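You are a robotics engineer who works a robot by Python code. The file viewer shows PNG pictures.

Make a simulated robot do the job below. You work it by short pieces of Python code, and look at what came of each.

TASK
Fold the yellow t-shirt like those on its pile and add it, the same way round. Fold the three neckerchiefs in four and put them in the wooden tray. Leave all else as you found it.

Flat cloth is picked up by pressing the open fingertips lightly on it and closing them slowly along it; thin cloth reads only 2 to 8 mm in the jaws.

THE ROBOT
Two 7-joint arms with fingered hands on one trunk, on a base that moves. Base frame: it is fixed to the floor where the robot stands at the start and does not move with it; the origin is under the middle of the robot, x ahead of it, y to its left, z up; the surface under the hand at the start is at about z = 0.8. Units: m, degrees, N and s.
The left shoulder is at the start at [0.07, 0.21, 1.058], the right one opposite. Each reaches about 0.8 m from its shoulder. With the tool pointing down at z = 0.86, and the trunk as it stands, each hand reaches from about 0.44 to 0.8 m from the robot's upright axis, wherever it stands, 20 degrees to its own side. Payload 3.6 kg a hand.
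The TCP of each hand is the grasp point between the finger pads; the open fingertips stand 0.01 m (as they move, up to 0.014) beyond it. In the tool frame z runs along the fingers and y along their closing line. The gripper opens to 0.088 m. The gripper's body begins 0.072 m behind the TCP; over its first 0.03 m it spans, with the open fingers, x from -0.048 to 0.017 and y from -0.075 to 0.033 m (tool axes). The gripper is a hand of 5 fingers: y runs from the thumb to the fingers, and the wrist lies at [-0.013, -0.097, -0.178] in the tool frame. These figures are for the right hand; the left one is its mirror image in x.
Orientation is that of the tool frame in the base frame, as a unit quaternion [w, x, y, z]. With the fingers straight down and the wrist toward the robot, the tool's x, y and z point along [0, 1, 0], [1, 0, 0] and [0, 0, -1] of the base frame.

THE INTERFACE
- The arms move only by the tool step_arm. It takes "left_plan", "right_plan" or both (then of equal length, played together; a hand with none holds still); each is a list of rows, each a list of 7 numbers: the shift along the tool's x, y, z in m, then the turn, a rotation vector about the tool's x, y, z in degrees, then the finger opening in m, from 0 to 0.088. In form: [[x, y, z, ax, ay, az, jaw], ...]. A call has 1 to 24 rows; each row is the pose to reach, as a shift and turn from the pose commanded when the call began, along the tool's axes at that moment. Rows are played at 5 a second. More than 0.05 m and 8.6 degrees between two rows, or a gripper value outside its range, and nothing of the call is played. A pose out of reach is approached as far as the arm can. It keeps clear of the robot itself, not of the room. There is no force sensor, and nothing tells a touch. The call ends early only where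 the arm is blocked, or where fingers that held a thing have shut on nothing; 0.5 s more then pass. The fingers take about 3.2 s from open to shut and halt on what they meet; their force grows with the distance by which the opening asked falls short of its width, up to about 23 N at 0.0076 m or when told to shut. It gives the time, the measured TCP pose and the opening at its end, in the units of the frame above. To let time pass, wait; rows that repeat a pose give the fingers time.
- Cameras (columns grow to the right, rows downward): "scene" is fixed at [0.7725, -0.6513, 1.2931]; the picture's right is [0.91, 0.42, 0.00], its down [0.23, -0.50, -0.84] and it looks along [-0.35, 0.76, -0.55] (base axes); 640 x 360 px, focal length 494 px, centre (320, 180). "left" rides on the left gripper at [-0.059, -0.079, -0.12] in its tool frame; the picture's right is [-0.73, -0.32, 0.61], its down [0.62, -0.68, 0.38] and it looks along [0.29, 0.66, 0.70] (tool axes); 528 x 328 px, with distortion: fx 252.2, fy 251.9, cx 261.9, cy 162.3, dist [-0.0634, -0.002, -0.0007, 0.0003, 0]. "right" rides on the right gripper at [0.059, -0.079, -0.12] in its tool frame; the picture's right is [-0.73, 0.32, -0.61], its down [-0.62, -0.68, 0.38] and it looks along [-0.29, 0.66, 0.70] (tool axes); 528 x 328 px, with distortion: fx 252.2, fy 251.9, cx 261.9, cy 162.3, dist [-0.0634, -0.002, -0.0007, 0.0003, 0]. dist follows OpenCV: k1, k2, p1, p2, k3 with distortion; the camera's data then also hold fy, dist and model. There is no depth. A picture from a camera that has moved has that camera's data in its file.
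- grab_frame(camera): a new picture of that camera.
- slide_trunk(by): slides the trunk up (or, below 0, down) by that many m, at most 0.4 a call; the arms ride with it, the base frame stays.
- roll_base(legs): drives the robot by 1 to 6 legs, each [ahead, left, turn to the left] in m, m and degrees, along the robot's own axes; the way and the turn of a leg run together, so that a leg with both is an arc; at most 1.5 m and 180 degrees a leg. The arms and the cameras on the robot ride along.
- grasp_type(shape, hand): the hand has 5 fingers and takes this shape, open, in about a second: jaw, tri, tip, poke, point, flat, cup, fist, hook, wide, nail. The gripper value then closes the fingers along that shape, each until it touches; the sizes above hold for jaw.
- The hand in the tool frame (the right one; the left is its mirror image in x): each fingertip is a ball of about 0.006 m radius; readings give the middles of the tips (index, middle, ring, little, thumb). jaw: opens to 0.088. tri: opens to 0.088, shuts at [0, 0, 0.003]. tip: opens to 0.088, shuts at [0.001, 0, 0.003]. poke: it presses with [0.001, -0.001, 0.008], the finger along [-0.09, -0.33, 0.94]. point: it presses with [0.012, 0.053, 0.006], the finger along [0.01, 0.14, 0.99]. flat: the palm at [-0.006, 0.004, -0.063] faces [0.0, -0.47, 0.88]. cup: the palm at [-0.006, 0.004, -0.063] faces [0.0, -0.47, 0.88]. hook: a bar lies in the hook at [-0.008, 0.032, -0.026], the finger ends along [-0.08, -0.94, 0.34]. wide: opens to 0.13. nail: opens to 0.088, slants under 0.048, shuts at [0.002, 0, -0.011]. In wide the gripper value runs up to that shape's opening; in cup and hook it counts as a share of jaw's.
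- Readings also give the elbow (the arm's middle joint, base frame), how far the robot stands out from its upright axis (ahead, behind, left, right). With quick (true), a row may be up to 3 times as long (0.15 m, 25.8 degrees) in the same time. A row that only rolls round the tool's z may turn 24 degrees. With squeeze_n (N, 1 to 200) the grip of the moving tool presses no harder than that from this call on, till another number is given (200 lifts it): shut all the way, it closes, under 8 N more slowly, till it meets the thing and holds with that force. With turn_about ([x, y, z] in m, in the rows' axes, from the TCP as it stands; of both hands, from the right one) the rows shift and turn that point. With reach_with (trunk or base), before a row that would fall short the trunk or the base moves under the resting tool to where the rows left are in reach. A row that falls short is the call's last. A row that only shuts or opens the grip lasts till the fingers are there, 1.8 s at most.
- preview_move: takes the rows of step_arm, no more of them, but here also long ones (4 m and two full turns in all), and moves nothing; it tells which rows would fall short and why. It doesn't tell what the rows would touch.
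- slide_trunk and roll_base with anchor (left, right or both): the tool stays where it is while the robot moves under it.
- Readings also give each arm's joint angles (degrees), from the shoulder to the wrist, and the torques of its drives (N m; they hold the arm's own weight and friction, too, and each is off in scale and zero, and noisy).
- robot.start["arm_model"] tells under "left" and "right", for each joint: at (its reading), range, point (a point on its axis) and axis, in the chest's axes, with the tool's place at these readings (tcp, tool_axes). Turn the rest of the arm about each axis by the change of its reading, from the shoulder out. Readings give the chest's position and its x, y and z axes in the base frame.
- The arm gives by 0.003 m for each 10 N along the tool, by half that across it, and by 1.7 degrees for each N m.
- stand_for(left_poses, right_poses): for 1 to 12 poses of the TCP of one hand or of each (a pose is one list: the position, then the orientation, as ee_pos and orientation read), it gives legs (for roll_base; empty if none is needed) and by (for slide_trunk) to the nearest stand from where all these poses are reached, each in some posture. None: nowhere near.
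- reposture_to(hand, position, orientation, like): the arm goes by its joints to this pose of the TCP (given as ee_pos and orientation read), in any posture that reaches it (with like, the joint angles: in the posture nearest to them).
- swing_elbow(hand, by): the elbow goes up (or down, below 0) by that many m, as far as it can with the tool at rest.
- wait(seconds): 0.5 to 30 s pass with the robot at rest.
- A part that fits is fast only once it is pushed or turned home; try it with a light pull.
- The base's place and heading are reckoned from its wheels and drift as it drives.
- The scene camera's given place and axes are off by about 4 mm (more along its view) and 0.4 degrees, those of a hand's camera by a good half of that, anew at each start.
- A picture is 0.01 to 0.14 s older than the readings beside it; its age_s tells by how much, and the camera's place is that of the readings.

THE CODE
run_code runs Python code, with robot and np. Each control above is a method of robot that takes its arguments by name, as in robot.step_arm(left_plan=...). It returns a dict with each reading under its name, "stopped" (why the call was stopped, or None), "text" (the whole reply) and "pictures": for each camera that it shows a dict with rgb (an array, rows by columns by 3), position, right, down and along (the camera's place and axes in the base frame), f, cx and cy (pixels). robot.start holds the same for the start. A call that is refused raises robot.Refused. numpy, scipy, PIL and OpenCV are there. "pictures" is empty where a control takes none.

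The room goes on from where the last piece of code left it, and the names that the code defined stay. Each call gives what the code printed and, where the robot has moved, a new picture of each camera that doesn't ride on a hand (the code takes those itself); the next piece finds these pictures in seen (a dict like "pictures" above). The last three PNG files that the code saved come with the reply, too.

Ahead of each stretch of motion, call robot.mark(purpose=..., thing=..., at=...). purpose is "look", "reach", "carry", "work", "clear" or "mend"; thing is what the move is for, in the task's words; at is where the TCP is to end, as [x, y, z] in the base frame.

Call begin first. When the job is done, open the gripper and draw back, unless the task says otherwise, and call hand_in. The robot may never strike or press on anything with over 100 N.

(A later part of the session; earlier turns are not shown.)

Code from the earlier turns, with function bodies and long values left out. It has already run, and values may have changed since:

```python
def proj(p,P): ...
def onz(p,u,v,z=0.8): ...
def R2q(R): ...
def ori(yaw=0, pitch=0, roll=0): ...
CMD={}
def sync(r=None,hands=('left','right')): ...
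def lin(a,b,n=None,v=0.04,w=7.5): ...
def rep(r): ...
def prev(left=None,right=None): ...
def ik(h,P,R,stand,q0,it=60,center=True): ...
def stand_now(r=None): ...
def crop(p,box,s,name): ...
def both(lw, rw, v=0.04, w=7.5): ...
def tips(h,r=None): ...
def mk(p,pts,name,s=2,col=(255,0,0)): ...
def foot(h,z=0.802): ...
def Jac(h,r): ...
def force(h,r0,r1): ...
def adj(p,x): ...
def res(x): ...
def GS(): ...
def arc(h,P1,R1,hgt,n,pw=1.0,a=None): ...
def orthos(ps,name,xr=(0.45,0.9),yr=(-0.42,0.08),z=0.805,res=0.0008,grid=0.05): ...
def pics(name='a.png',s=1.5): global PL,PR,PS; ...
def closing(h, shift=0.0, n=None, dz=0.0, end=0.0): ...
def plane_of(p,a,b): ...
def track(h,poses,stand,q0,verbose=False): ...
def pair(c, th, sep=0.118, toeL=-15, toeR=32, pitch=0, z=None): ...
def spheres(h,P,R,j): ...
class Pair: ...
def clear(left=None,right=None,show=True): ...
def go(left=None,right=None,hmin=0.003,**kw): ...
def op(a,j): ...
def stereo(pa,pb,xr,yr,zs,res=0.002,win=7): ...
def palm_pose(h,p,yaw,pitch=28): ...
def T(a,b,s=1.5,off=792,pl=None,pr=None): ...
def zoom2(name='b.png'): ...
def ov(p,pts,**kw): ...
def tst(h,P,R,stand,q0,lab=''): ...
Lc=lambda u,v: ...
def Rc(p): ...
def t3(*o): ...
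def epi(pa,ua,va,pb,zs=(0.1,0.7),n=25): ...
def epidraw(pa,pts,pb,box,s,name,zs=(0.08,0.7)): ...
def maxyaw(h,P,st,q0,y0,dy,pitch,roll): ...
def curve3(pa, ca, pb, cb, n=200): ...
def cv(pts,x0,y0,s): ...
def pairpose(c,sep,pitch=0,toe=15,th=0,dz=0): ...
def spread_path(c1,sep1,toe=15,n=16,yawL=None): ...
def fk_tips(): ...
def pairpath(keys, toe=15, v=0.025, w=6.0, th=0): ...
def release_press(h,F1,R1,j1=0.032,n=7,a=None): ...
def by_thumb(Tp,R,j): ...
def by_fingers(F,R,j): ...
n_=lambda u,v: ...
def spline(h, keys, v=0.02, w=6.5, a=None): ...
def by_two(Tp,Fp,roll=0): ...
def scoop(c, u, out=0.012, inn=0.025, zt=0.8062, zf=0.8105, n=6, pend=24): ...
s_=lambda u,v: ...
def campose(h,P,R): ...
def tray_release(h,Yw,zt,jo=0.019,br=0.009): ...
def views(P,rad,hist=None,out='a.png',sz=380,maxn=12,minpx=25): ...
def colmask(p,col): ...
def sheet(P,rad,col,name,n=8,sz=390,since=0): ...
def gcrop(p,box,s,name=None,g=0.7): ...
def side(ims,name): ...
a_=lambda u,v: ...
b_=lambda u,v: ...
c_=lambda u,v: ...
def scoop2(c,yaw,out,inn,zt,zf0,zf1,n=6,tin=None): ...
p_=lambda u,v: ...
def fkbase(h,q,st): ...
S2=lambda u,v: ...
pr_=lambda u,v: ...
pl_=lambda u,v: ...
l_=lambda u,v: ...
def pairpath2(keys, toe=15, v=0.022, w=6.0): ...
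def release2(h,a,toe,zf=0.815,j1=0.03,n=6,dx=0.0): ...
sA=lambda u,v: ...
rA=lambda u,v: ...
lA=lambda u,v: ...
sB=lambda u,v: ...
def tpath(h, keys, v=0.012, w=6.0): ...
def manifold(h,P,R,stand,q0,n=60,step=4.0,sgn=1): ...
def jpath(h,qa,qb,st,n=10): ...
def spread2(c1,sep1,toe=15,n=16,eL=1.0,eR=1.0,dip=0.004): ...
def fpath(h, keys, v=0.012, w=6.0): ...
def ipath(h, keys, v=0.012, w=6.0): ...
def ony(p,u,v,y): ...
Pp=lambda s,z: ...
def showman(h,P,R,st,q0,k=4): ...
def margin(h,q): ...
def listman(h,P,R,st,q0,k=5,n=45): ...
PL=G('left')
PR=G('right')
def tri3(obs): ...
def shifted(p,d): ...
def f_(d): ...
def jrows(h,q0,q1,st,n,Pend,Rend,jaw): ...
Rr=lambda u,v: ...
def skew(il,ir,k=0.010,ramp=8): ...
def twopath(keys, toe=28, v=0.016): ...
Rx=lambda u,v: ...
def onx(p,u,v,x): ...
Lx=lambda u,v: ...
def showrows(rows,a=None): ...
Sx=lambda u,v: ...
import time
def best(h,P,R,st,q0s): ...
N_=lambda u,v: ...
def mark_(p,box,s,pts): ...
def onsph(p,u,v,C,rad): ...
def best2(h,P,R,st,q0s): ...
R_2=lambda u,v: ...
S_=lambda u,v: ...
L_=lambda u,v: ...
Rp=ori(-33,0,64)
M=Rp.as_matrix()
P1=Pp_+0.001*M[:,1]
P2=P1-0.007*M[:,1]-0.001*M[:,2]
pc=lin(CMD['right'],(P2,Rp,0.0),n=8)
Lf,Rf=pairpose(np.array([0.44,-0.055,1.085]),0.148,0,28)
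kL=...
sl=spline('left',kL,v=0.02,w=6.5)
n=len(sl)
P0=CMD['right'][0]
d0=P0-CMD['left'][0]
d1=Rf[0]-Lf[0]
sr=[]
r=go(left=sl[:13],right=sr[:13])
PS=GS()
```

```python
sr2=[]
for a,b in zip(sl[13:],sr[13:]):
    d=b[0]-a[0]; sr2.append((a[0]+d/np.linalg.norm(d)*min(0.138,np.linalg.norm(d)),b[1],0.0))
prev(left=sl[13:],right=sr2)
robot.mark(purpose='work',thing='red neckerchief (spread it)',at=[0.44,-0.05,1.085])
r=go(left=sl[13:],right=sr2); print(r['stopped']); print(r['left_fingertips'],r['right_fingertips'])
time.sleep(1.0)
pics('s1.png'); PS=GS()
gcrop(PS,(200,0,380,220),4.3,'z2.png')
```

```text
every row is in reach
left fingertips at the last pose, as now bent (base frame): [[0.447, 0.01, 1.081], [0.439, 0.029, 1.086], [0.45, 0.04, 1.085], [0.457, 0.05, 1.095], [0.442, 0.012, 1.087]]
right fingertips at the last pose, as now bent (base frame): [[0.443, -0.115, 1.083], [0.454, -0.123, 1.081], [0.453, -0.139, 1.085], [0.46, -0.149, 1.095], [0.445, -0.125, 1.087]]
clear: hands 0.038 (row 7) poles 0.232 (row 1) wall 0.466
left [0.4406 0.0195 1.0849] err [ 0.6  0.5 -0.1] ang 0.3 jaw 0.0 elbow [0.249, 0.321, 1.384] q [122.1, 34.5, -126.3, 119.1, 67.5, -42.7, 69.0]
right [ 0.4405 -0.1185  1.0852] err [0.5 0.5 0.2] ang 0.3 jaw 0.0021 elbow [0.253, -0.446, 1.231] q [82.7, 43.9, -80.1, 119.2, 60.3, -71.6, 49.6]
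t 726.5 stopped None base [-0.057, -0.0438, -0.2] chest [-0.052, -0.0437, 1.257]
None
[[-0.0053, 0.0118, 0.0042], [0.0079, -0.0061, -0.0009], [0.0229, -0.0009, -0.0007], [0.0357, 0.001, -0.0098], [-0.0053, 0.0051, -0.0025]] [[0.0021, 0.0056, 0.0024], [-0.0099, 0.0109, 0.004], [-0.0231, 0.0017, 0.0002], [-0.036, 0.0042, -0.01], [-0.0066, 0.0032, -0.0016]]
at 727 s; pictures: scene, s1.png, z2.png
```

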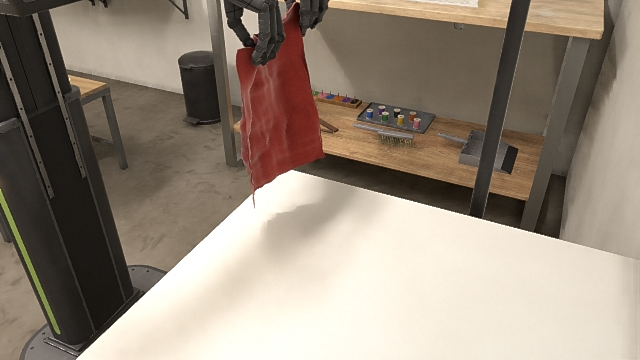

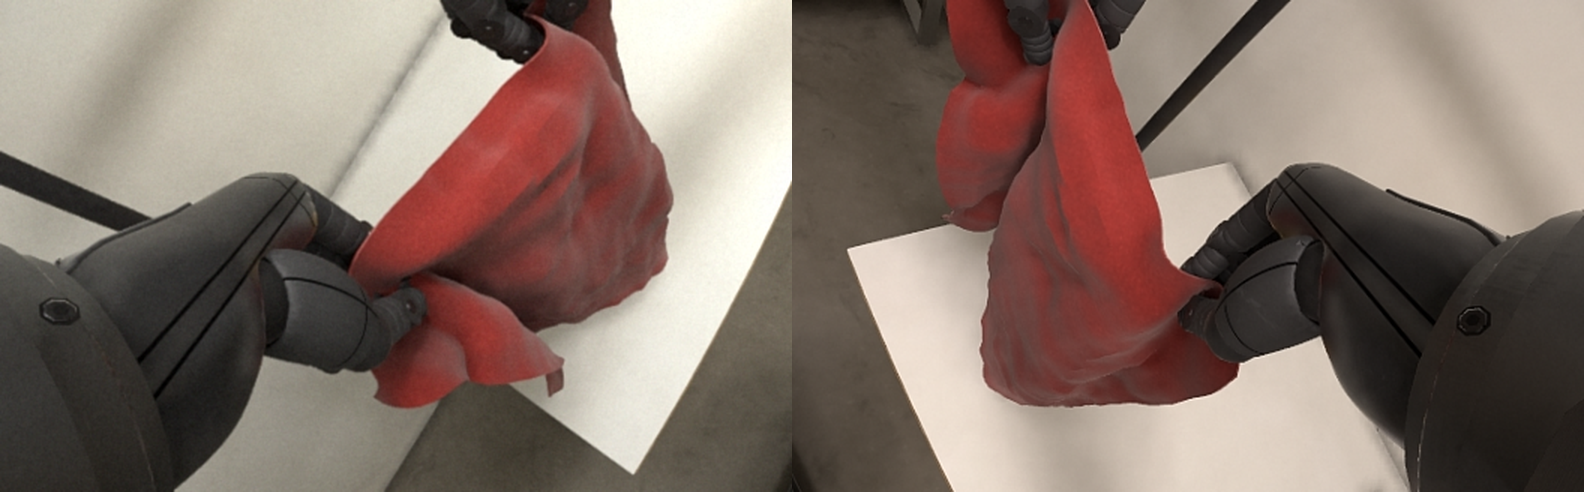

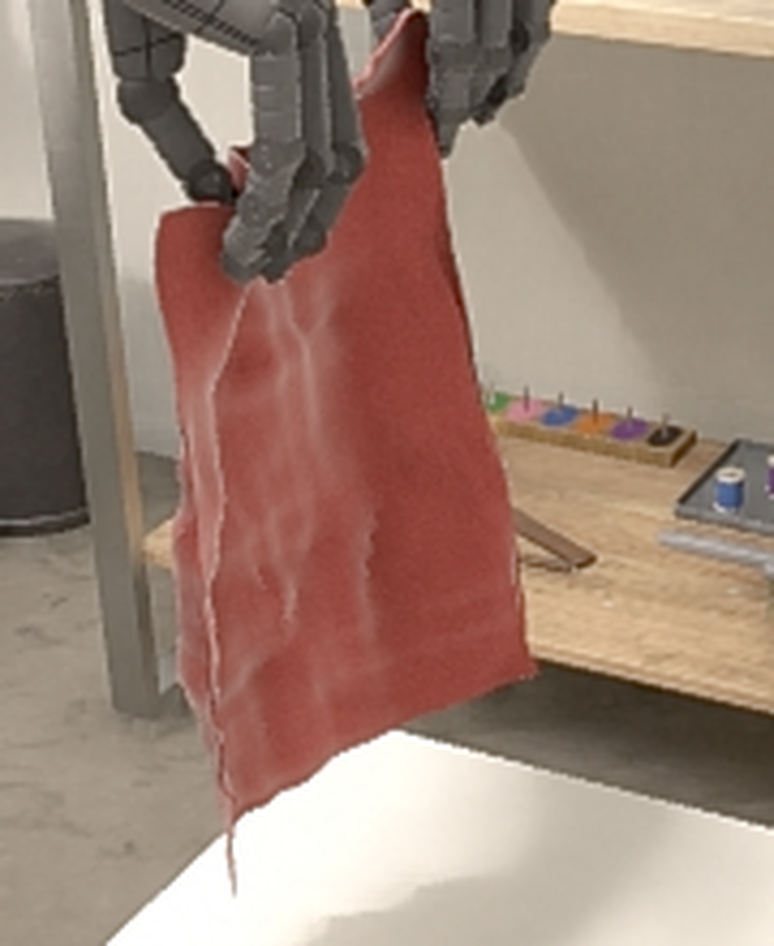

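```python
for n,X in [('Ltcp',CMD['left'][0]),('Rtcp',CMD['right'][0])]+[('R%d'%i,t) for i,t in enumerate(tips('right'))]+[('L%d'%i,t) for i,t in enumerate(tips('left'))]:
    print(n,X.round(3),((np.array(proj(PS,X)).ravel()[:2]-[200,0])*4.3).round(0))
eL=cv([(350,268),(372,230),(430,168),(480,112),(515,72),(543,45),(545,25),(528,15)],0,0,1.5)
eR=cv([(1085-792,0),(1100-792,40),(1120-792,95),(1140-792,160),(1160-792,215),(1166-792,258),(1185-792,273),(1220-792,285)],0,0,1.5)
eS=cv([(418,12),(400,15),(380,55),(358,92)],200,0,4.3)
print('S-L',[ (np.round(x[0],3).tolist(),x[1]) for x in curve3(PS,eS,PL,eL)])
print('S-R',[ (np.round(x[0],3).tolist(),x[1]) for x in curve3(PS,eS,PR,eR)])
print('R grip top',tri3([(PL,543/1.5,25/1.5),(PS,200+235/4.3,150/4.3)]),tri3([(PR,(1218-792)/1.5,287/1.5),(PS,200+235/4.3,150/4.3)]))
print('L grip top',tri3([(PL,350/1.5,268/1.5),(PS,200+415/4.3,12/4.3)]))
print('BL',tri3([(PL,550/1.5,397/1.5),(PR,(943-792)/1.5,217/1.5)]))
print('hem R',tri3([(PL,665/1.5,265/1.5),(PS,200+233/4.3,822/4.3)]),'hem valley',tri3([(PL,535/1.5,330/1.5),(PS,200+537/4.3,673/4.3)]))
```

```text
Ltcp [0.44  0.019 1.085] [448. 121.]
Rtcp [ 0.44  -0.119  1.085] [244. 235.]
R0 [ 0.444 -0.114  1.083] [265. 240.]
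R1 [ 0.455 -0.122  1.081] [282. 258.]
R2 [ 0.453 -0.138  1.085] [248. 261.]
R3 [ 0.461 -0.148  1.095] [252. 241.]
R4 [ 0.446 -0.123  1.087] [255. 236.]
L0 [0.449 0.009 1.081] [457. 144.]
L1 [0.439 0.029 1.086] [458. 111.]
L2 [0.45  0.04  1.086] [500. 108.]
L3 [0.458 0.051 1.095] [532.  78.]
L4 [0.443 0.012 1.087] [446. 120.]
S-L [([0.438, -0.0, 1.126], 0.0), ([0.436, -0.008, 1.126], 0.0001), ([0.438, -0.028, 1.118], 0.0002), ([0.44, -0.048, 1.111], 0.0002)]
S-R [([0.441, -0.006, 1.128], 0.0), ([0.439, -0.014, 1.128], 0.0), ([0.442, -0.034, 1.12], 0.0), ([0.444, -0.052, 1.113], 0.0)]
R grip top (array([ 0.4324, -0.1042,  1.1062]), array([0.0024, 0.0024])) (array([ 0.4408, -0.1174,  1.1123]), array([0.0031, 0.0031]))
L grip top (array([0.4348, 0.0104, 1.1254]), array([0.0031, 0.0031]))
BL (array([0.4434, 0.0357, 0.8678]), array([0.0016, 0.0016]))
hem R (array([ 0.4129, -0.1052,  0.8564]), array([0.0012, 0.0012])) hem valley (array([ 0.4806, -0.0031,  0.8811]), array([0.0069, 0.0069]))
at 727 s; pictures: none, as the robot has not moved
```

```python
yc=-0.049; sp=0.137
def LR(x,z,k,d=(0,0,-1)):
    d=np.array(d,float); d/=np.linalg.norm(d)
    return (np.array([x,yc+sp/2,z])+k*d,np.array([x,yc-sp/2,z])-k*d)
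keys=[(CMD['left'][0],CMD['right'][0],0),(*LR(0.385,1.078,0.006),-15),(*LR(0.33,1.055,0.009),-28)]
A,B=twopath(keys,v=0.014); print(len(A)); prev(left=A,right=B)
robot.mark(purpose='work',thing='red neckerchief (lay it flat over the table edge)',at=[0.33,yc,0.955])
r=go(left=A,right=B); print(r['stopped'])
pics('s1.png'); PS=GS()
gcrop(PS,(130,0,330,250),3.6,'z2.png')
```

```text
9
every row is in reach
left fingertips at the last pose, as now bent (base frame): [[0.335, 0.01, 1.039], [0.329, 0.03, 1.048], [0.339, 0.04, 1.041], [0.35, 0.05, 1.047], [0.333, 0.013, 1.047]]
right fingertips at the last pose, as now bent (base frame): [[0.332, -0.114, 1.061], [0.341, -0.122, 1.054], [0.341, -0.137, 1.058], [0.353, -0.148, 1.064], [0.336, -0.123, 1.063]]
clear: hands 0.059 (row 2) poles 0.247 (row 0) wall 0.495
left [0.3301 0.0202 1.0464] err [0.1 0.7 0.4] ang 0.2 jaw 0.0 elbow [0.254, 0.328, 1.367] q [118.1, 36.0, -125.5, 122.8, 98.0, -46.1, 55.1]
right [ 0.3297 -0.1171  1.0646] err [-0.3  0.4  0.6] ang 0.2 jaw 0.0021 elbow [0.249, -0.452, 1.272] q [93.6, 45.4, -93.8, 123.5, 89.1, -70.3, 54.7]
t 729.3 stopped None base [-0.057, -0.0438, -0.2] chest [-0.0523, -0.0436, 1.2587]
None
at 730 s; pictures: scene, s1.png, z2.png
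```

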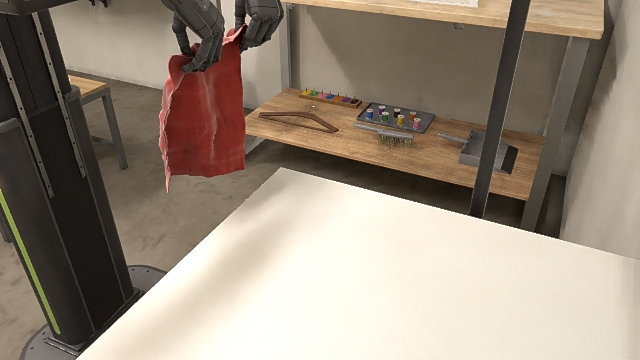

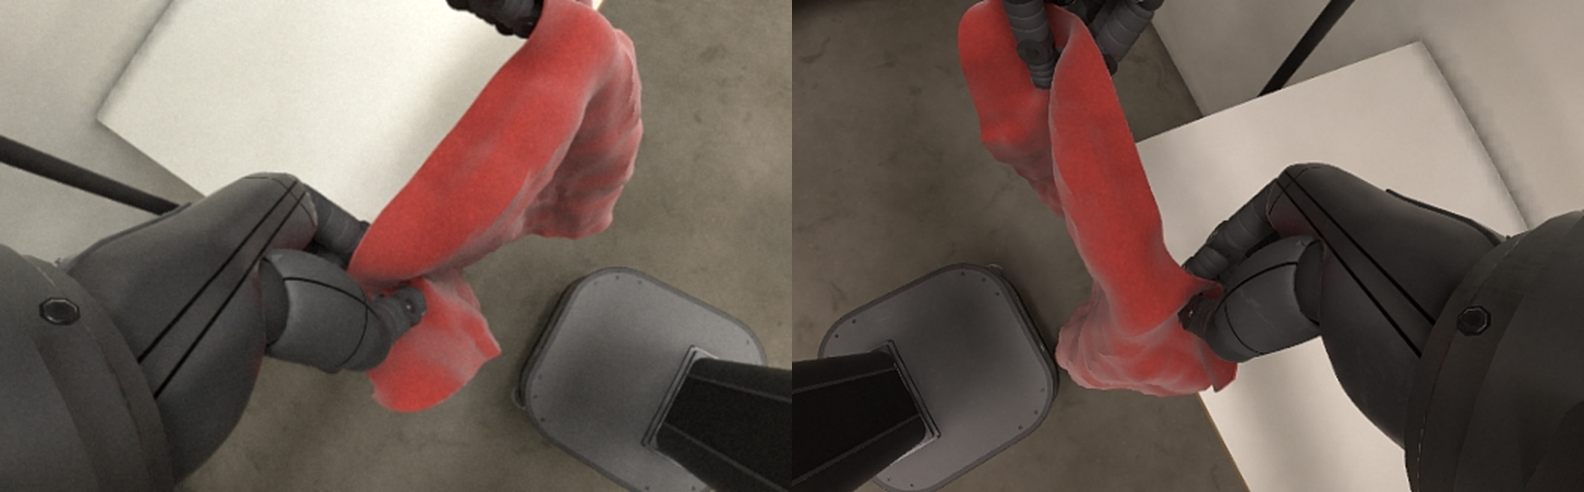

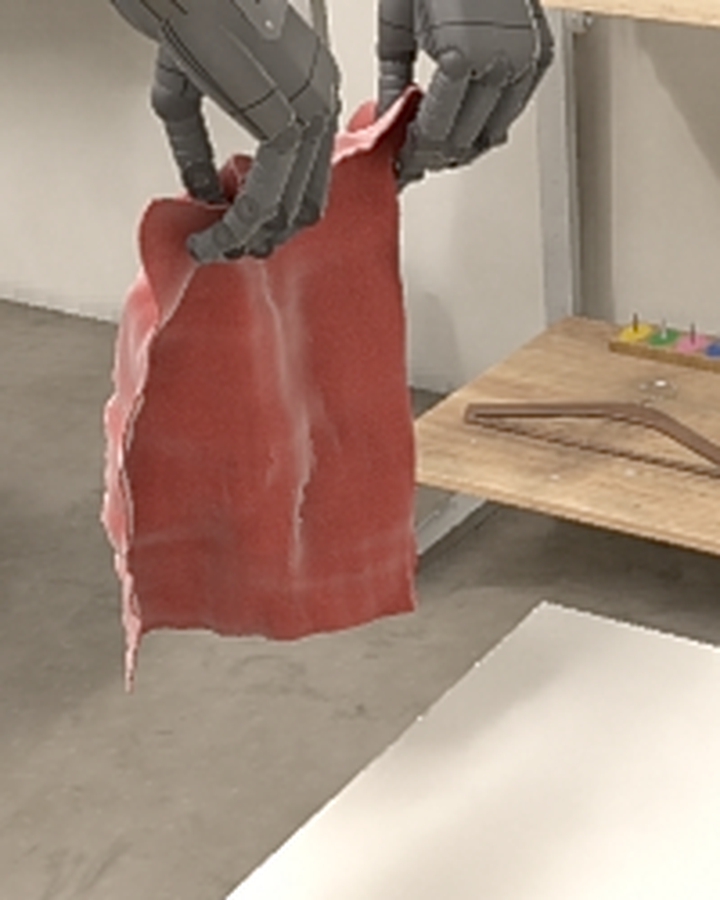

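```python
robot.mark(purpose='work',thing='red neckerchief (lay it flat over the table edge)',at=[0.435,yc,0.87])
r=robot.slide_trunk(by=-0.10); LAST=r; rep(r); sync()
for h in CMD: CMD[h]=(CMD[h][0],CMD[h][1],0.0)
keys=[(CMD['left'][0],CMD['right'][0],-28),(*LR(0.342,0.92,0.009),-24),(*LR(0.385,0.882,0.009,(-0.3,0,-1)),-17),(*LR(0.44,0.868,0.009,(-1,0,-1)),-11)]
A,B=twopath(keys,v=0.015); print(len(A)); prev(left=A,right=B)
r=go(left=A,right=B); print(r['stopped'])
pics('s1.png'); PS=GS()
gcrop(PS,(170,90,370,260),5,'z.png')
```

```text
left [0.3292 0.0199 0.9473] err [ -0.8   0.4 -98.7] ang 0.3 jaw 0.0 elbow [0.254, 0.327, 1.269] q [118.4, 35.8, -125.8, 122.9, 98.2, -45.8, 55.2]
right [ 0.33   -0.1176  0.9654] err [  0.   -0.1 -98.6] ang 0.2 jaw 0.0021 elbow [0.249, -0.452, 1.174] q [94.0, 45.4, -94.2, 123.4, 89.3, -70.0, 54.5]
t 732.1 stopped None base [-0.057, -0.0438, -0.2] chest [-0.0529, -0.0436, 1.1591]
11
every row is in reach
left fingertips at the last pose, as now bent (base frame): [[0.441, 0.01, 0.855], [0.434, 0.029, 0.862], [0.444, 0.04, 0.859], [0.453, 0.05, 0.867], [0.438, 0.012, 0.862]]
right fingertips at the last pose, as now bent (base frame): [[0.449, -0.114, 0.87], [0.46, -0.121, 0.866], [0.459, -0.137, 0.871], [0.468, -0.148, 0.879], [0.452, -0.122, 0.874]]
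clear: hands 0.059 (row 8) poles 0.231 (row 10) wall 0.466
left [0.4342 0.0194 0.86  ] err [ 0.6 -0.1 -1.6] ang 0.4 jaw 0.0 elbow [0.285, 0.31, 1.194] q [100.5, 32.4, -123.7, 108.2, 64.9, -40.4, 62.9]
right [ 0.4466 -0.117   0.8735] err [ 0.2  0.5 -0.9] ang 0.4 jaw 0.0021 elbow [0.267, -0.426, 1.127] q [83.5, 39.2, -99.2, 106.3, 64.4, -55.9, 48.5]
t 735.0 stopped None base [-0.057, -0.0438, -0.2] chest [-0.0521, -0.0436, 1.1603]
None
at 736 s; pictures: scene, s1.png, z.png
```

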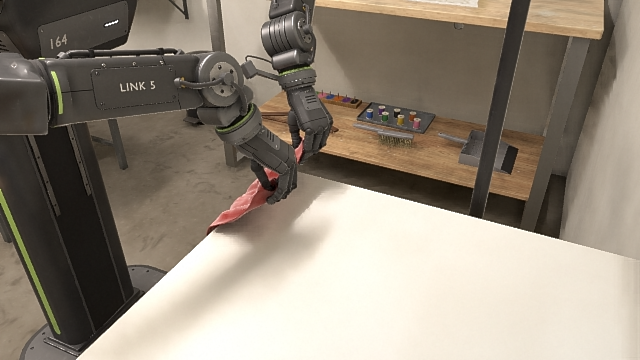

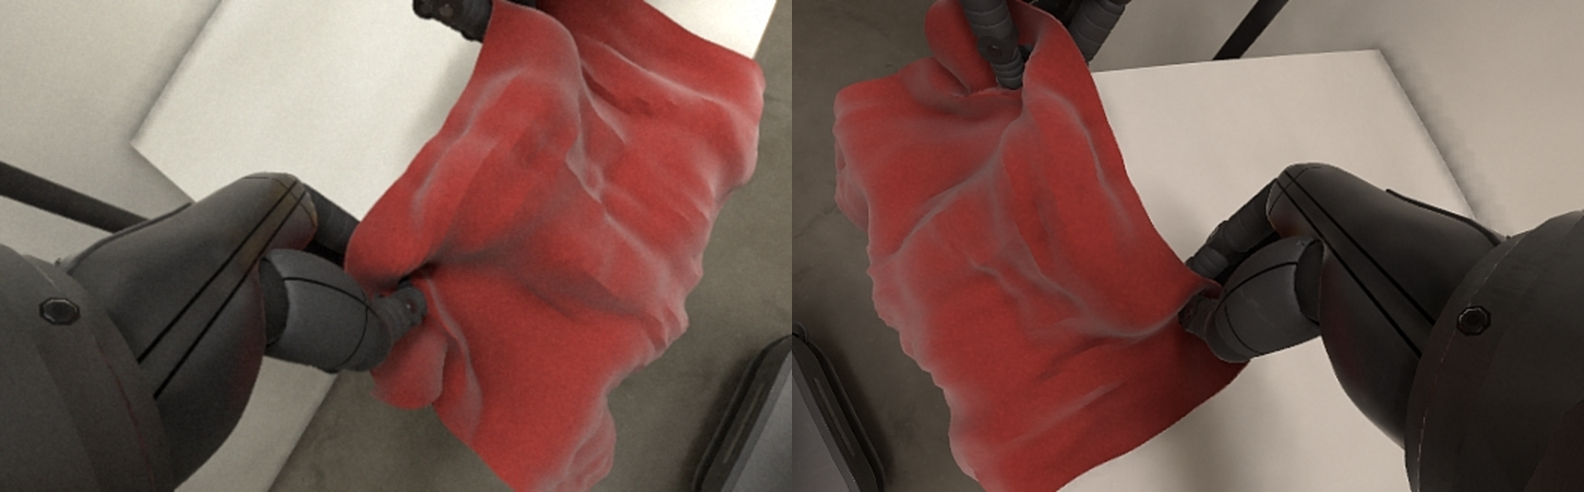

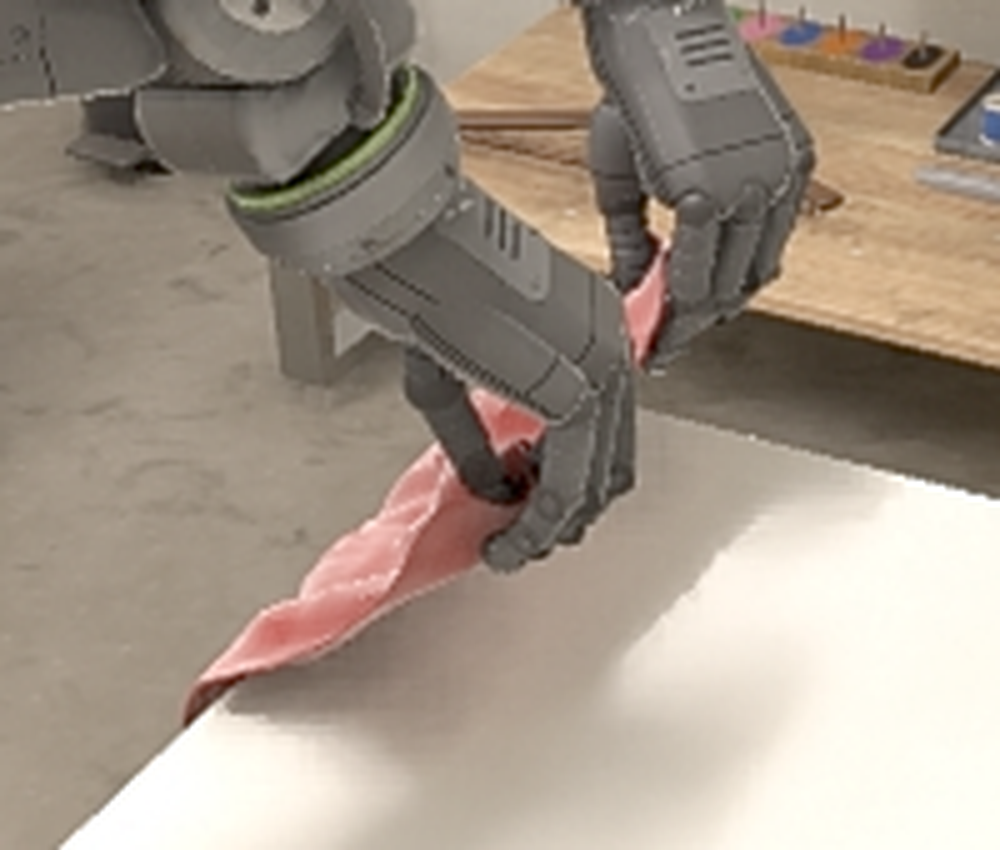

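```python
print('right side',onz(PL,755/1.5,60/1.5,0.81).round(3),onz(PR,(1060-792)/1.5,490/1.5,0.815).round(3),onz(PS,170+225/5,90+690/5,0.81).round(3))
print('left side',onz(PL,510/1.5,490/1.5,0.815).round(3),onz(PR,(845-792)/1.5,85/1.5,0.815).round(3),onz(PR,(900-792)/1.5,72/1.5,0.82).round(3))
eL=cv([(432,405),(450,435),(480,460),(512,490)],0,0,1.5); eR=cv([(930-792,57),(895-792,75),(850-792,83),(836-792,100)],0,0,1.5)
print([ (np.round(x[0],3).tolist(),x[1]) for x in curve3(PL,eL,PR,eR)])
```

```text
right side [ 0.362 -0.163  0.81 ] [ 0.384 -0.163  0.815] [ 0.372 -0.163  0.81 ]
left side [0.375 0.064 0.815] [0.379 0.057 0.815] [0.404 0.055 0.82 ]
[([0.416, 0.049, 0.834], 0.0), ([0.408, 0.061, 0.814], 0.0), ([0.392, 0.064, 0.807], 0.0001), ([0.376, 0.071, 0.792], 0.0)]
at 736 s; pictures: none, as the robot has not moved
```

```python
yc=-0.053
keys=[(CMD['left'][0],CMD['right'][0],-11),(*LR(0.50,0.866,0.009,(-1,0,-0.45)),-8),(*LR(0.56,0.865,0.009,(-1,0,-0.43)),-6),(*LR(0.622,0.865,0.009,(-1,0,-0.43)),-3)]
A,B=twopath(keys,v=0.016); print(len(A)); prev(left=A,right=B)
robot.mark(purpose='work',thing='red neckerchief (lay it flat over the table edge)',at=[0.622,yc,0.865])
r=go(left=A,right=B); print(r['stopped'])
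pics('s1.png'); PS=GS()
orthos([PS],'o.png',xr=(0.35,0.72),yr=(-0.22,0.12),z=0.806,res=0.0005,grid=0.05)
gcrop(PS,(220,130,440,290),5,'z.png')
```

```text
12
every row is in reach
left fingertips at the last pose, as now bent (base frame): [[0.622, 0.005, 0.856], [0.614, 0.024, 0.861], [0.624, 0.035, 0.86], [0.632, 0.045, 0.869], [0.617, 0.008, 0.862]]
right fingertips at the last pose, as now bent (base frame): [[0.633, -0.117, 0.865], [0.644, -0.125, 0.862], [0.643, -0.14, 0.866], [0.651, -0.151, 0.876], [0.636, -0.126, 0.868]]
clear: hands 0.060 (row 1) poles 0.077 (row 11) wall 0.292
left [0.6145 0.0151 0.8601] err [ 0.8 -0.4 -1.3] ang 0.3 jaw 0.0 elbow [0.316, 0.229, 1.147] q [90.1, 16.7, -115.7, 60.2, 92.6, -34.4, 20.3]
right [ 0.6306 -0.1204  0.8664] err [ 0.3  1.1 -2.2] ang 0.3 jaw 0.0021 elbow [0.31, -0.323, 1.108] q [80.6, 18.3, -94.2, 54.1, 81.9, -44.9, 11.1]
t 741.0 stopped None base [-0.057, -0.0438, -0.2] chest [-0.0512, -0.0435, 1.1592]
None
at 741 s; pictures: scene, s1.png, o.png, z.png
```

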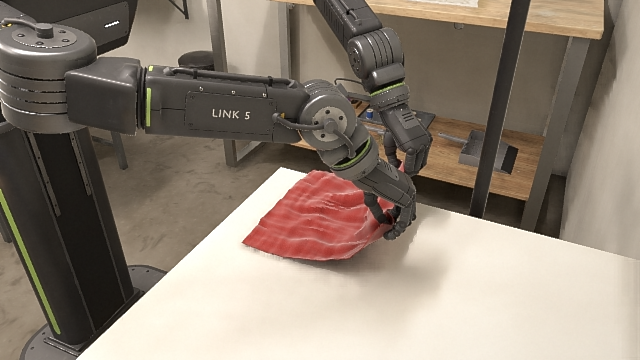

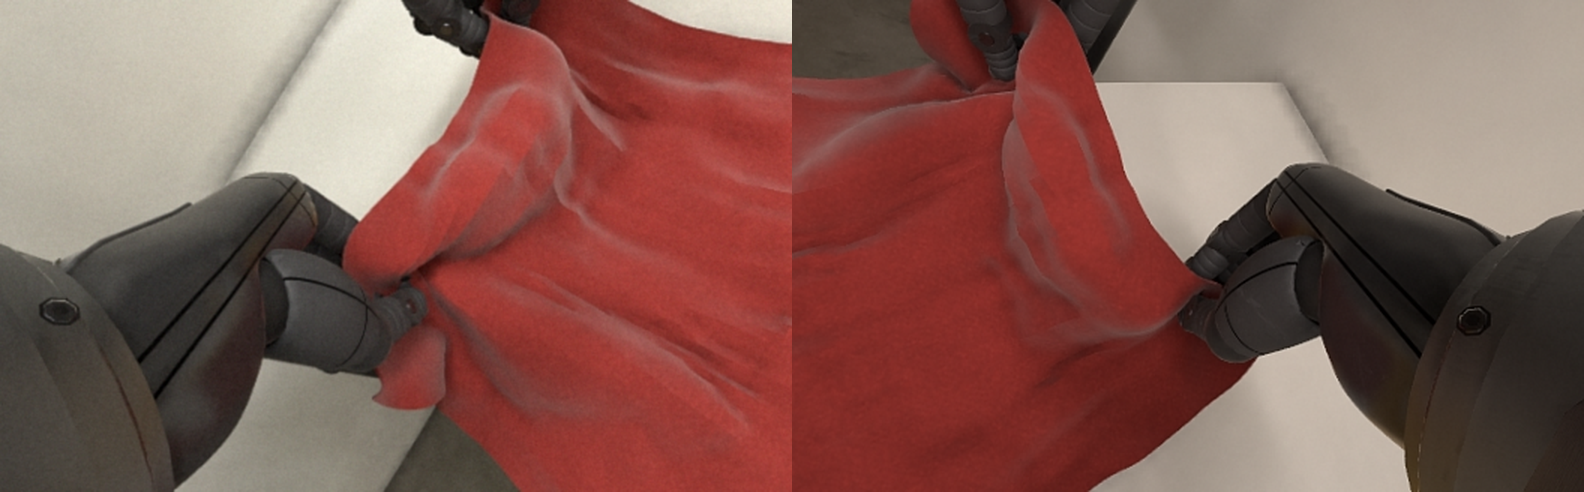

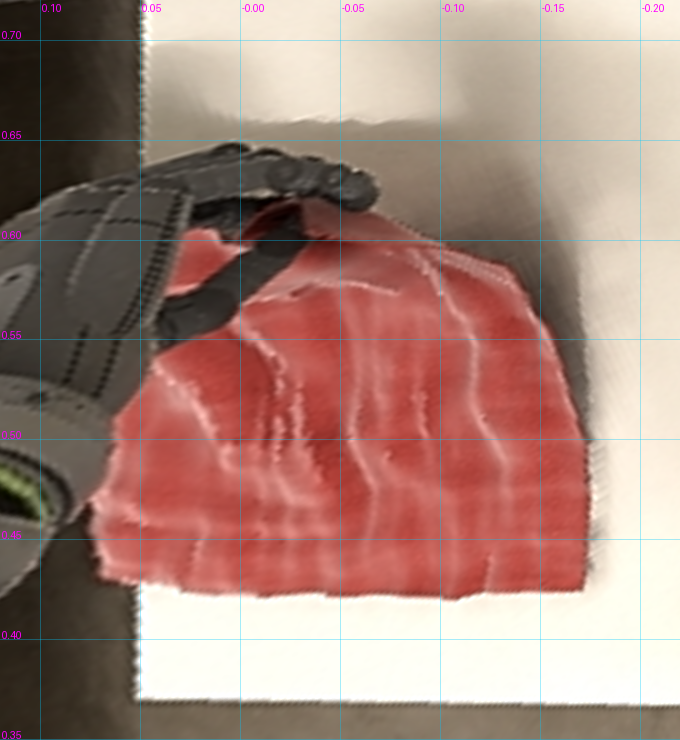

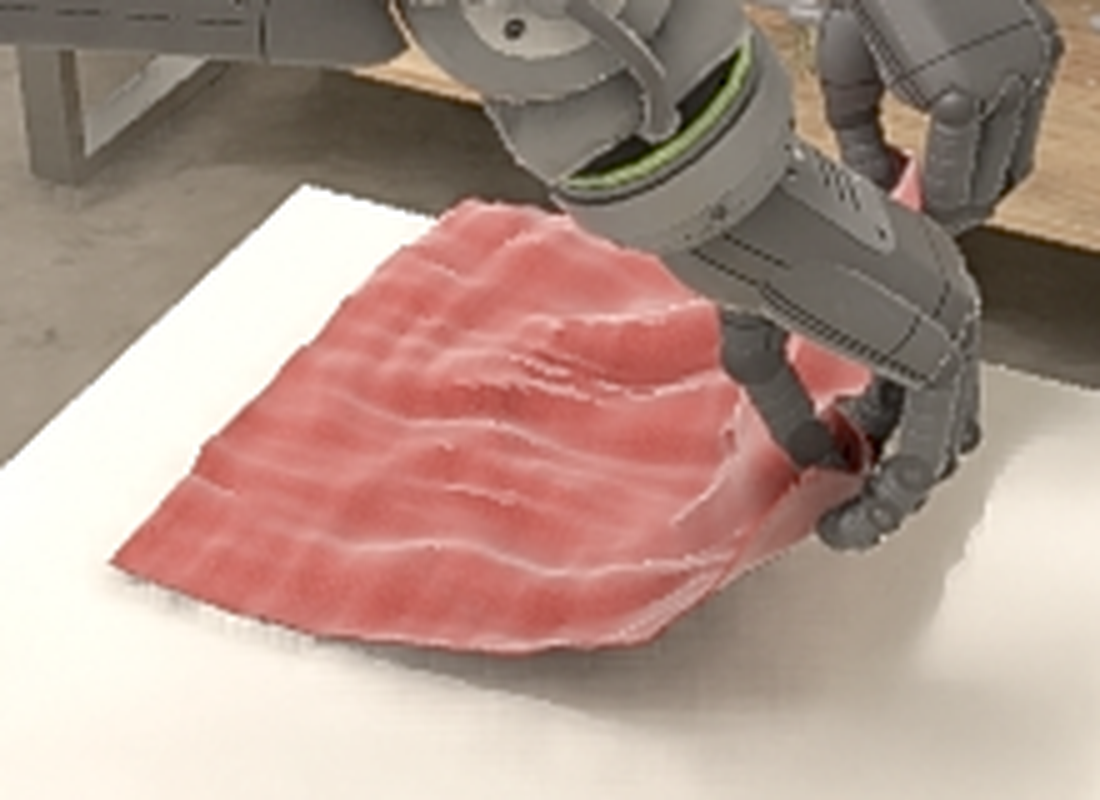

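```python
keys=[(CMD['left'][0],CMD['right'][0],-3),((0.585,0.017,0.878),(0.593,-0.123,0.892),2),((0.552,0.019,0.885),(0.552,-0.126,0.902),8),((0.523,0.020,0.876),(0.518,-0.127,0.889),15),((0.497,0.020,0.853),(0.486,-0.128,0.861),25)]
A,B=twopath(keys,v=0.014); print(len(A)); prev(left=A,right=B)
robot.mark(purpose='work',thing='red neckerchief (first fold)',at=[0.467,-0.054,0.824])
r=go(left=A,right=B); print(r['stopped'])
pics('s1.png'); PS=GS()
gcrop(PS,(210,120,410,290),5,'z.png')
```

```text
12
every row is in reach
left fingertips at the last pose, as now bent (base frame): [[0.506, 0.01, 0.851], [0.496, 0.029, 0.852], [0.507, 0.04, 0.856], [0.509, 0.05, 0.868], [0.499, 0.013, 0.855]]
right fingertips at the last pose, as now bent (base frame): [[0.49, -0.124, 0.859], [0.501, -0.132, 0.862], [0.497, -0.147, 0.865], [0.5, -0.158, 0.877], [0.49, -0.133, 0.864]]
clear: hands 0.060 (row 0) poles 0.085 (row 0) wall 0.305
left [0.4975 0.0198 0.8515] err [ 0.5 -0.2 -1.5] ang 0.2 jaw 0.0 elbow [0.272, 0.329, 1.108] q [81.5, 36.8, -114.1, 110.6, 2.1, -53.4, 86.1]
right [ 0.4857 -0.1277  0.8601] err [-0.3  0.3 -0.9] ang 0.3 jaw 0.0021 elbow [0.236, -0.447, 1.068] q [68.7, 44.2, -97.8, 115.0, 3.5, -53.8, 71.2]
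t 744.1 stopped None base [-0.057, -0.0438, -0.2] chest [-0.0526, -0.0436, 1.1588]
None
at 744 s; pictures: scene, s1.png, z.png
```

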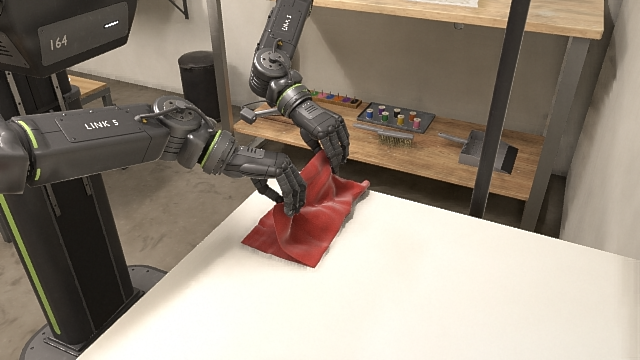

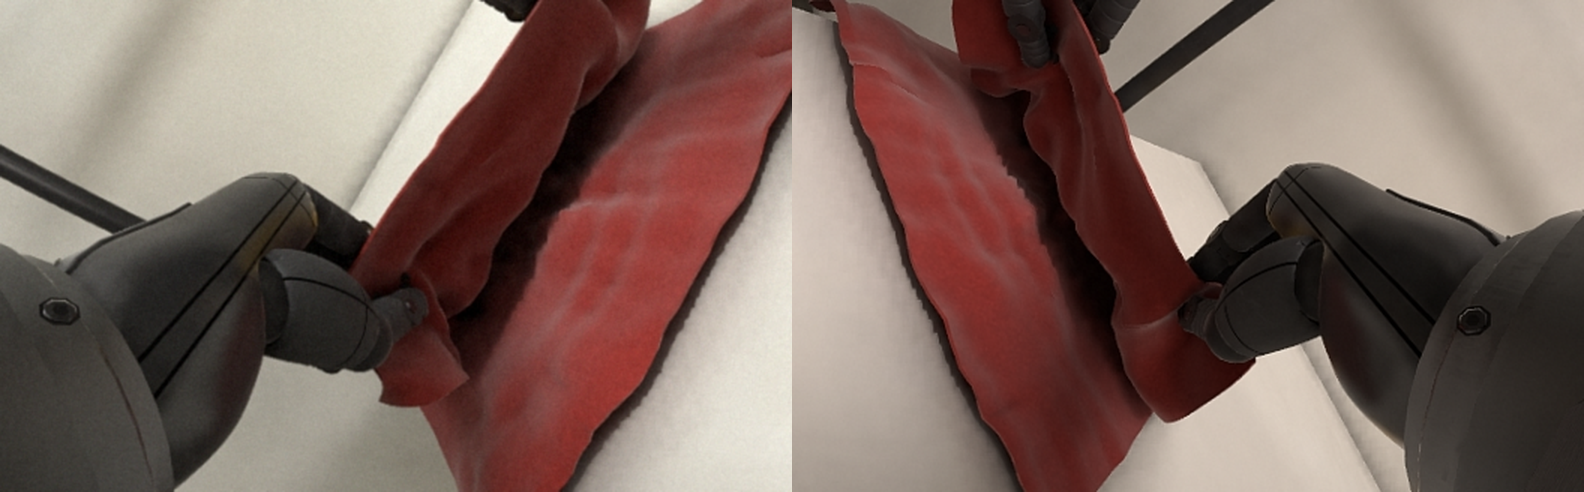

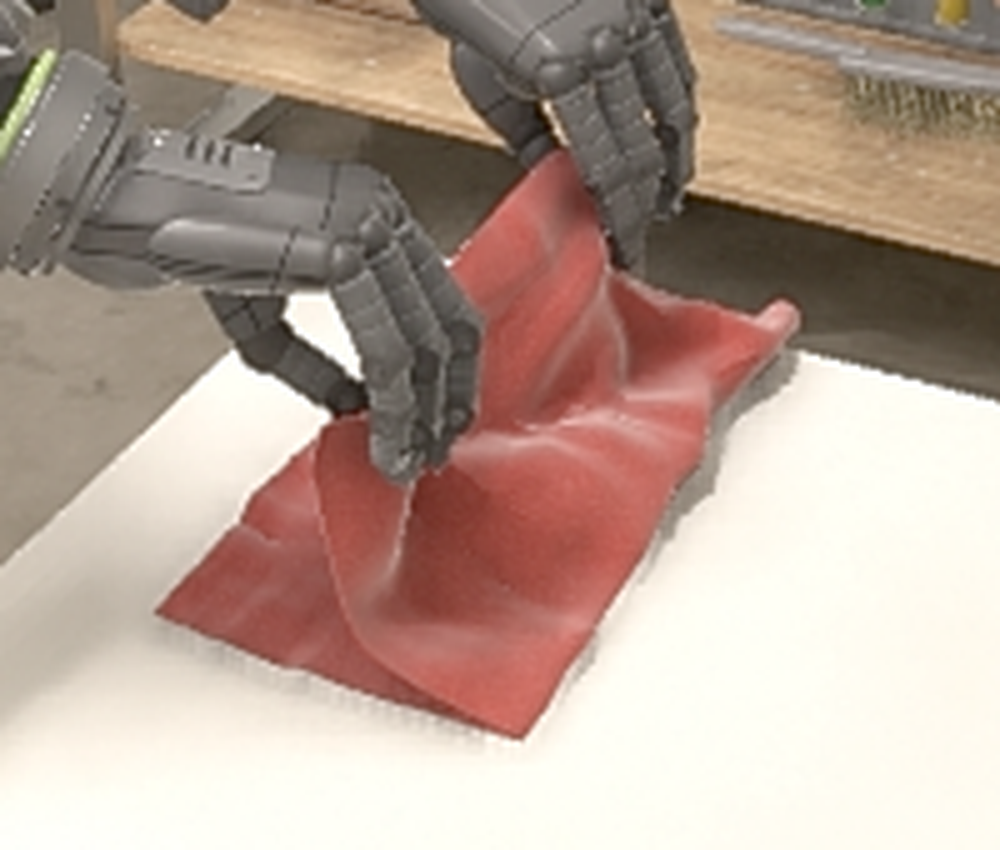

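```python
import inspect
print(CMD)
S=GS()
pics('s1.png')
gcrop(S,(200,120,460,330),4,'s2.png')
```

```text
{'left': (array([0.497, 0.02 , 0.853]), Rotation.from_matrix(array([[ 0.42548573,  0.80022228,  0.42261826],
                            [ 0.88294759, -0.46947156, -0.        ],
                            [ 0.19840726,  0.37314978, -0.90630779]])), 0.0), 'right': (array([ 0.486, -0.128,  0.861]), Rotation.from_matrix(array([[-0.42548573,  0.80022228,  0.42261826],
                            [ 0.88294759,  0.46947156,  0.        ],
                            [-0.19840726,  0.37314978, -0.90630779]])), 0.0)}
at 744 s; pictures: s1.png, s2.png
```

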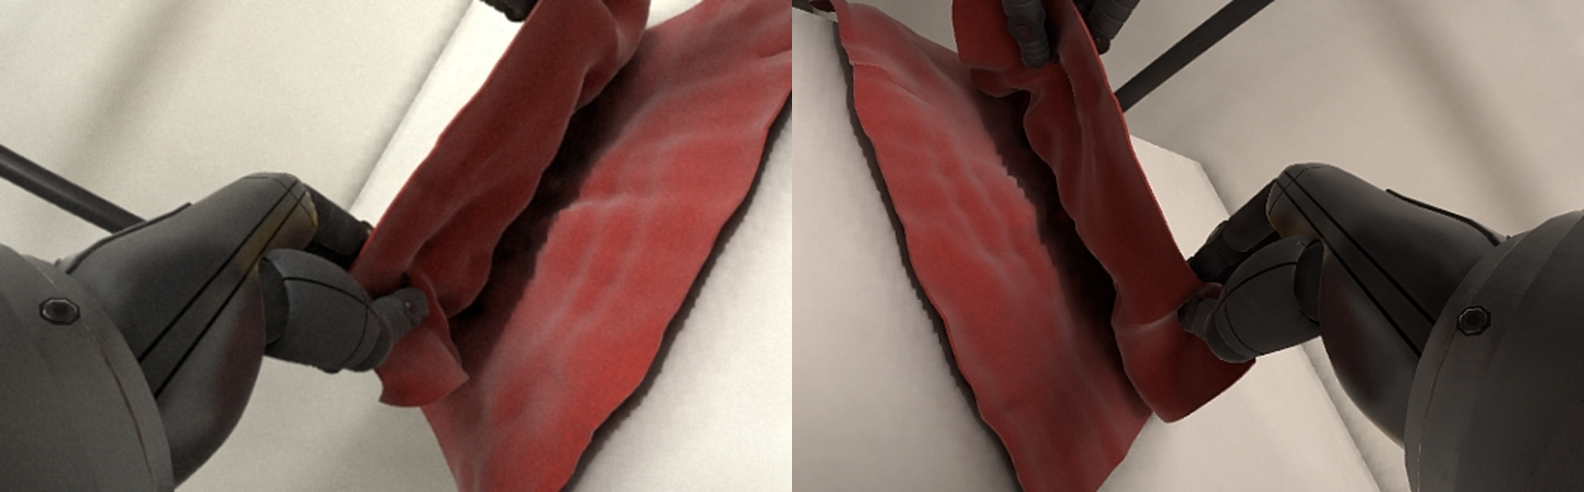

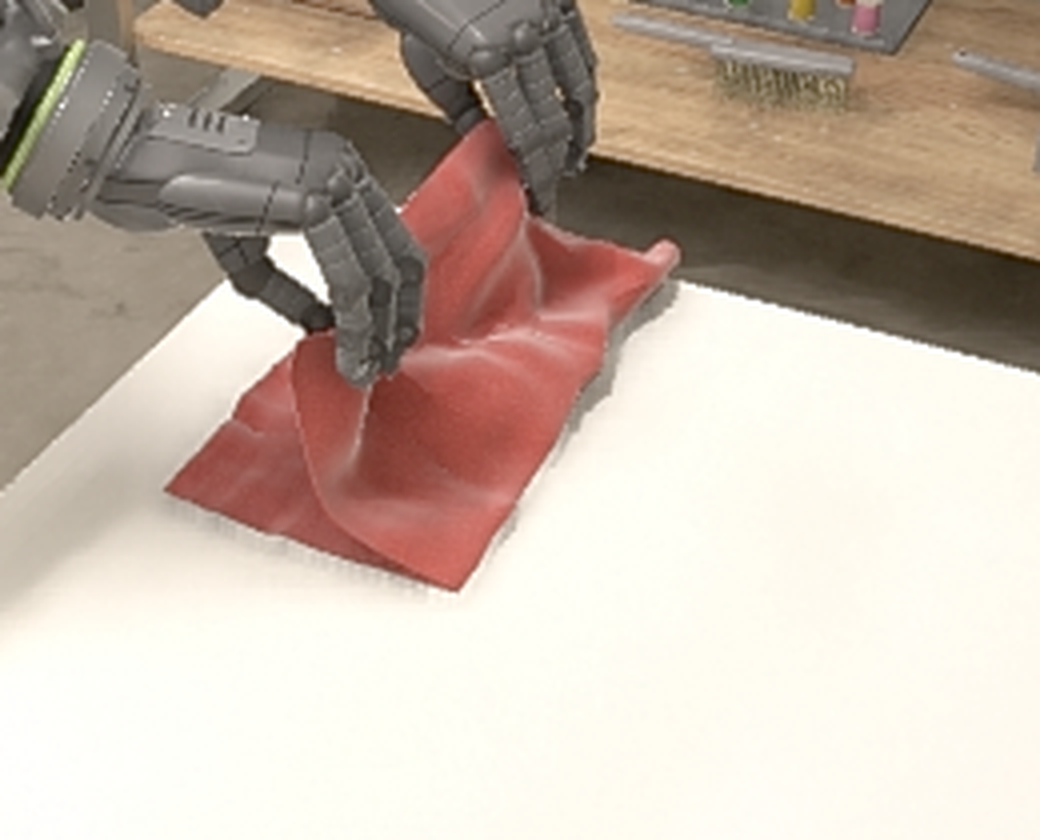

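```python
for n,(u,v) in dict(crR=(200+458/4,120+590/4),crL=(200+675/4,120+255/4),crM=(200+600/4,120+365/4),hemR=(200+165/4,120+490/4)).items():
    print(n,[np.round(onz(S,u,v,z),3) for z in (0.803,0.81,0.82)])
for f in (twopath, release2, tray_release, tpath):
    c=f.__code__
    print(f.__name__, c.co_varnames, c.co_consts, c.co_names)
print(tips('left'));print(tips('right'))
```

```text
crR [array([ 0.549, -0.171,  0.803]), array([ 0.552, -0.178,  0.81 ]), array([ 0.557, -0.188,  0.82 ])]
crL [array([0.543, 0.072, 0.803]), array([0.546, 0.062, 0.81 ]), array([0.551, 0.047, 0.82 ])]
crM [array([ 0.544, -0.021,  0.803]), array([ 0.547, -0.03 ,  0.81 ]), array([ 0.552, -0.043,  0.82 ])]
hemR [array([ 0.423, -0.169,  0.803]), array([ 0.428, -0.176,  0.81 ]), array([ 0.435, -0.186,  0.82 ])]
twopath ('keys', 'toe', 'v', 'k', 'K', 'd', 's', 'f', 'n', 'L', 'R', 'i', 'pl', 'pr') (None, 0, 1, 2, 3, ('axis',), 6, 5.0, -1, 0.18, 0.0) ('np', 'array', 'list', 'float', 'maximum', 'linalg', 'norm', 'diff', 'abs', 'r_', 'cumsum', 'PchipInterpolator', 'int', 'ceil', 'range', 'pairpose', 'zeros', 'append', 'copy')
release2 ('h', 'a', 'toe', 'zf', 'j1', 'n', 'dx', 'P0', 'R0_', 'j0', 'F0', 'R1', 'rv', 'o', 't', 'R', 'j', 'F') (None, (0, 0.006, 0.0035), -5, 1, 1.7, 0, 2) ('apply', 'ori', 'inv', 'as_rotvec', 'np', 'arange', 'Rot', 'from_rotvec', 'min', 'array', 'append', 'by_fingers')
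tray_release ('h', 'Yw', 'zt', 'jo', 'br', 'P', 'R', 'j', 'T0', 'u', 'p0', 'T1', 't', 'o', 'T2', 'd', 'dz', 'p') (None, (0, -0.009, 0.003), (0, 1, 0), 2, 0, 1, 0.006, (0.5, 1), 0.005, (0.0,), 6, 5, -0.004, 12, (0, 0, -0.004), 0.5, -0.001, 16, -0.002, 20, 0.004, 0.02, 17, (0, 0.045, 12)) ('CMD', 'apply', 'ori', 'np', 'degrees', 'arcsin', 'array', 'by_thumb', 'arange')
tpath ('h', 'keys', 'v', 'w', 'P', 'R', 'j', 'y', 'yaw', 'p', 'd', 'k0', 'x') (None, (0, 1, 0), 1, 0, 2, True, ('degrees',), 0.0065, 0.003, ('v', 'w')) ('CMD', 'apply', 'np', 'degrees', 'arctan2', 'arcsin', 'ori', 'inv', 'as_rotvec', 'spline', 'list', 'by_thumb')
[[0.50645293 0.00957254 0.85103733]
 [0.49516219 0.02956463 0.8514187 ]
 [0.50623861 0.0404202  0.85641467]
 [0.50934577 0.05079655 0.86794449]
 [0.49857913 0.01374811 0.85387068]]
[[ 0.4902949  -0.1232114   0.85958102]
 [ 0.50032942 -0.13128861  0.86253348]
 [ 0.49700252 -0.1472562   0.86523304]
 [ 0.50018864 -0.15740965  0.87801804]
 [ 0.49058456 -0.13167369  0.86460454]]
at 744 s; pictures: none, as the robot has not moved
```

```python
robot.mark(purpose="work",thing="red neckerchief",at=[0.475,0.021,0.824])
L,R=twopath([(CMD['left'][0],CMD['right'][0],25),((0.484,0.020,0.838),(0.470,-0.129,0.842),30),((0.475,0.021,0.824),(0.458,-0.129,0.824),33)],toe=28,v=0.009)
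print(len(L))
r=go(left=L,right=R); print(r['stopped'])
S=GS(); pics('s1.png'); gcrop(S,(200,120,460,330),4,'s2.png')
print(tips('left'));print(tips('right'))
```

```text
6
clear: hands 0.070 (row 0) poles 0.206 (row 0) wall 0.451
left [0.4752 0.0207 0.8226] err [ 0.2 -0.3 -1.4] ang 0.4 jaw 0.0 elbow [0.262, 0.329, 1.072] q [73.3, 36.7, -115.7, 111.8, -16.1, -60.8, 92.2]
right [ 0.4567 -0.1287  0.8226] err [-1.3  0.3 -1.4] ang 0.2 jaw 0.0021 elbow [0.211, -0.45, 1.026] q [57.2, 44.8, -98.0, 116.2, -19.2, -57.1, 78.9]
t 745.8 stopped None base [-0.057, -0.0438, -0.2] chest [-0.0528, -0.0436, 1.1585]
None
[[0.484135   0.01047102 0.82330974]
 [0.47289272 0.03046594 0.82224932]
 [0.48318366 0.04129204 0.82875946]
 [0.48469043 0.05161039 0.84065573]
 [0.47594789 0.01463609 0.8250657 ]]
[[ 0.46133028 -0.12421953  0.82272619]
 [ 0.47085496 -0.13232594  0.82699428]
 [ 0.46716425 -0.14829413  0.82916577]
 [ 0.46856038 -0.15849029  0.84223441]
 [ 0.46091809 -0.13269657  0.82771617]]
at 746 s; pictures: scene, s1.png, s2.png
```

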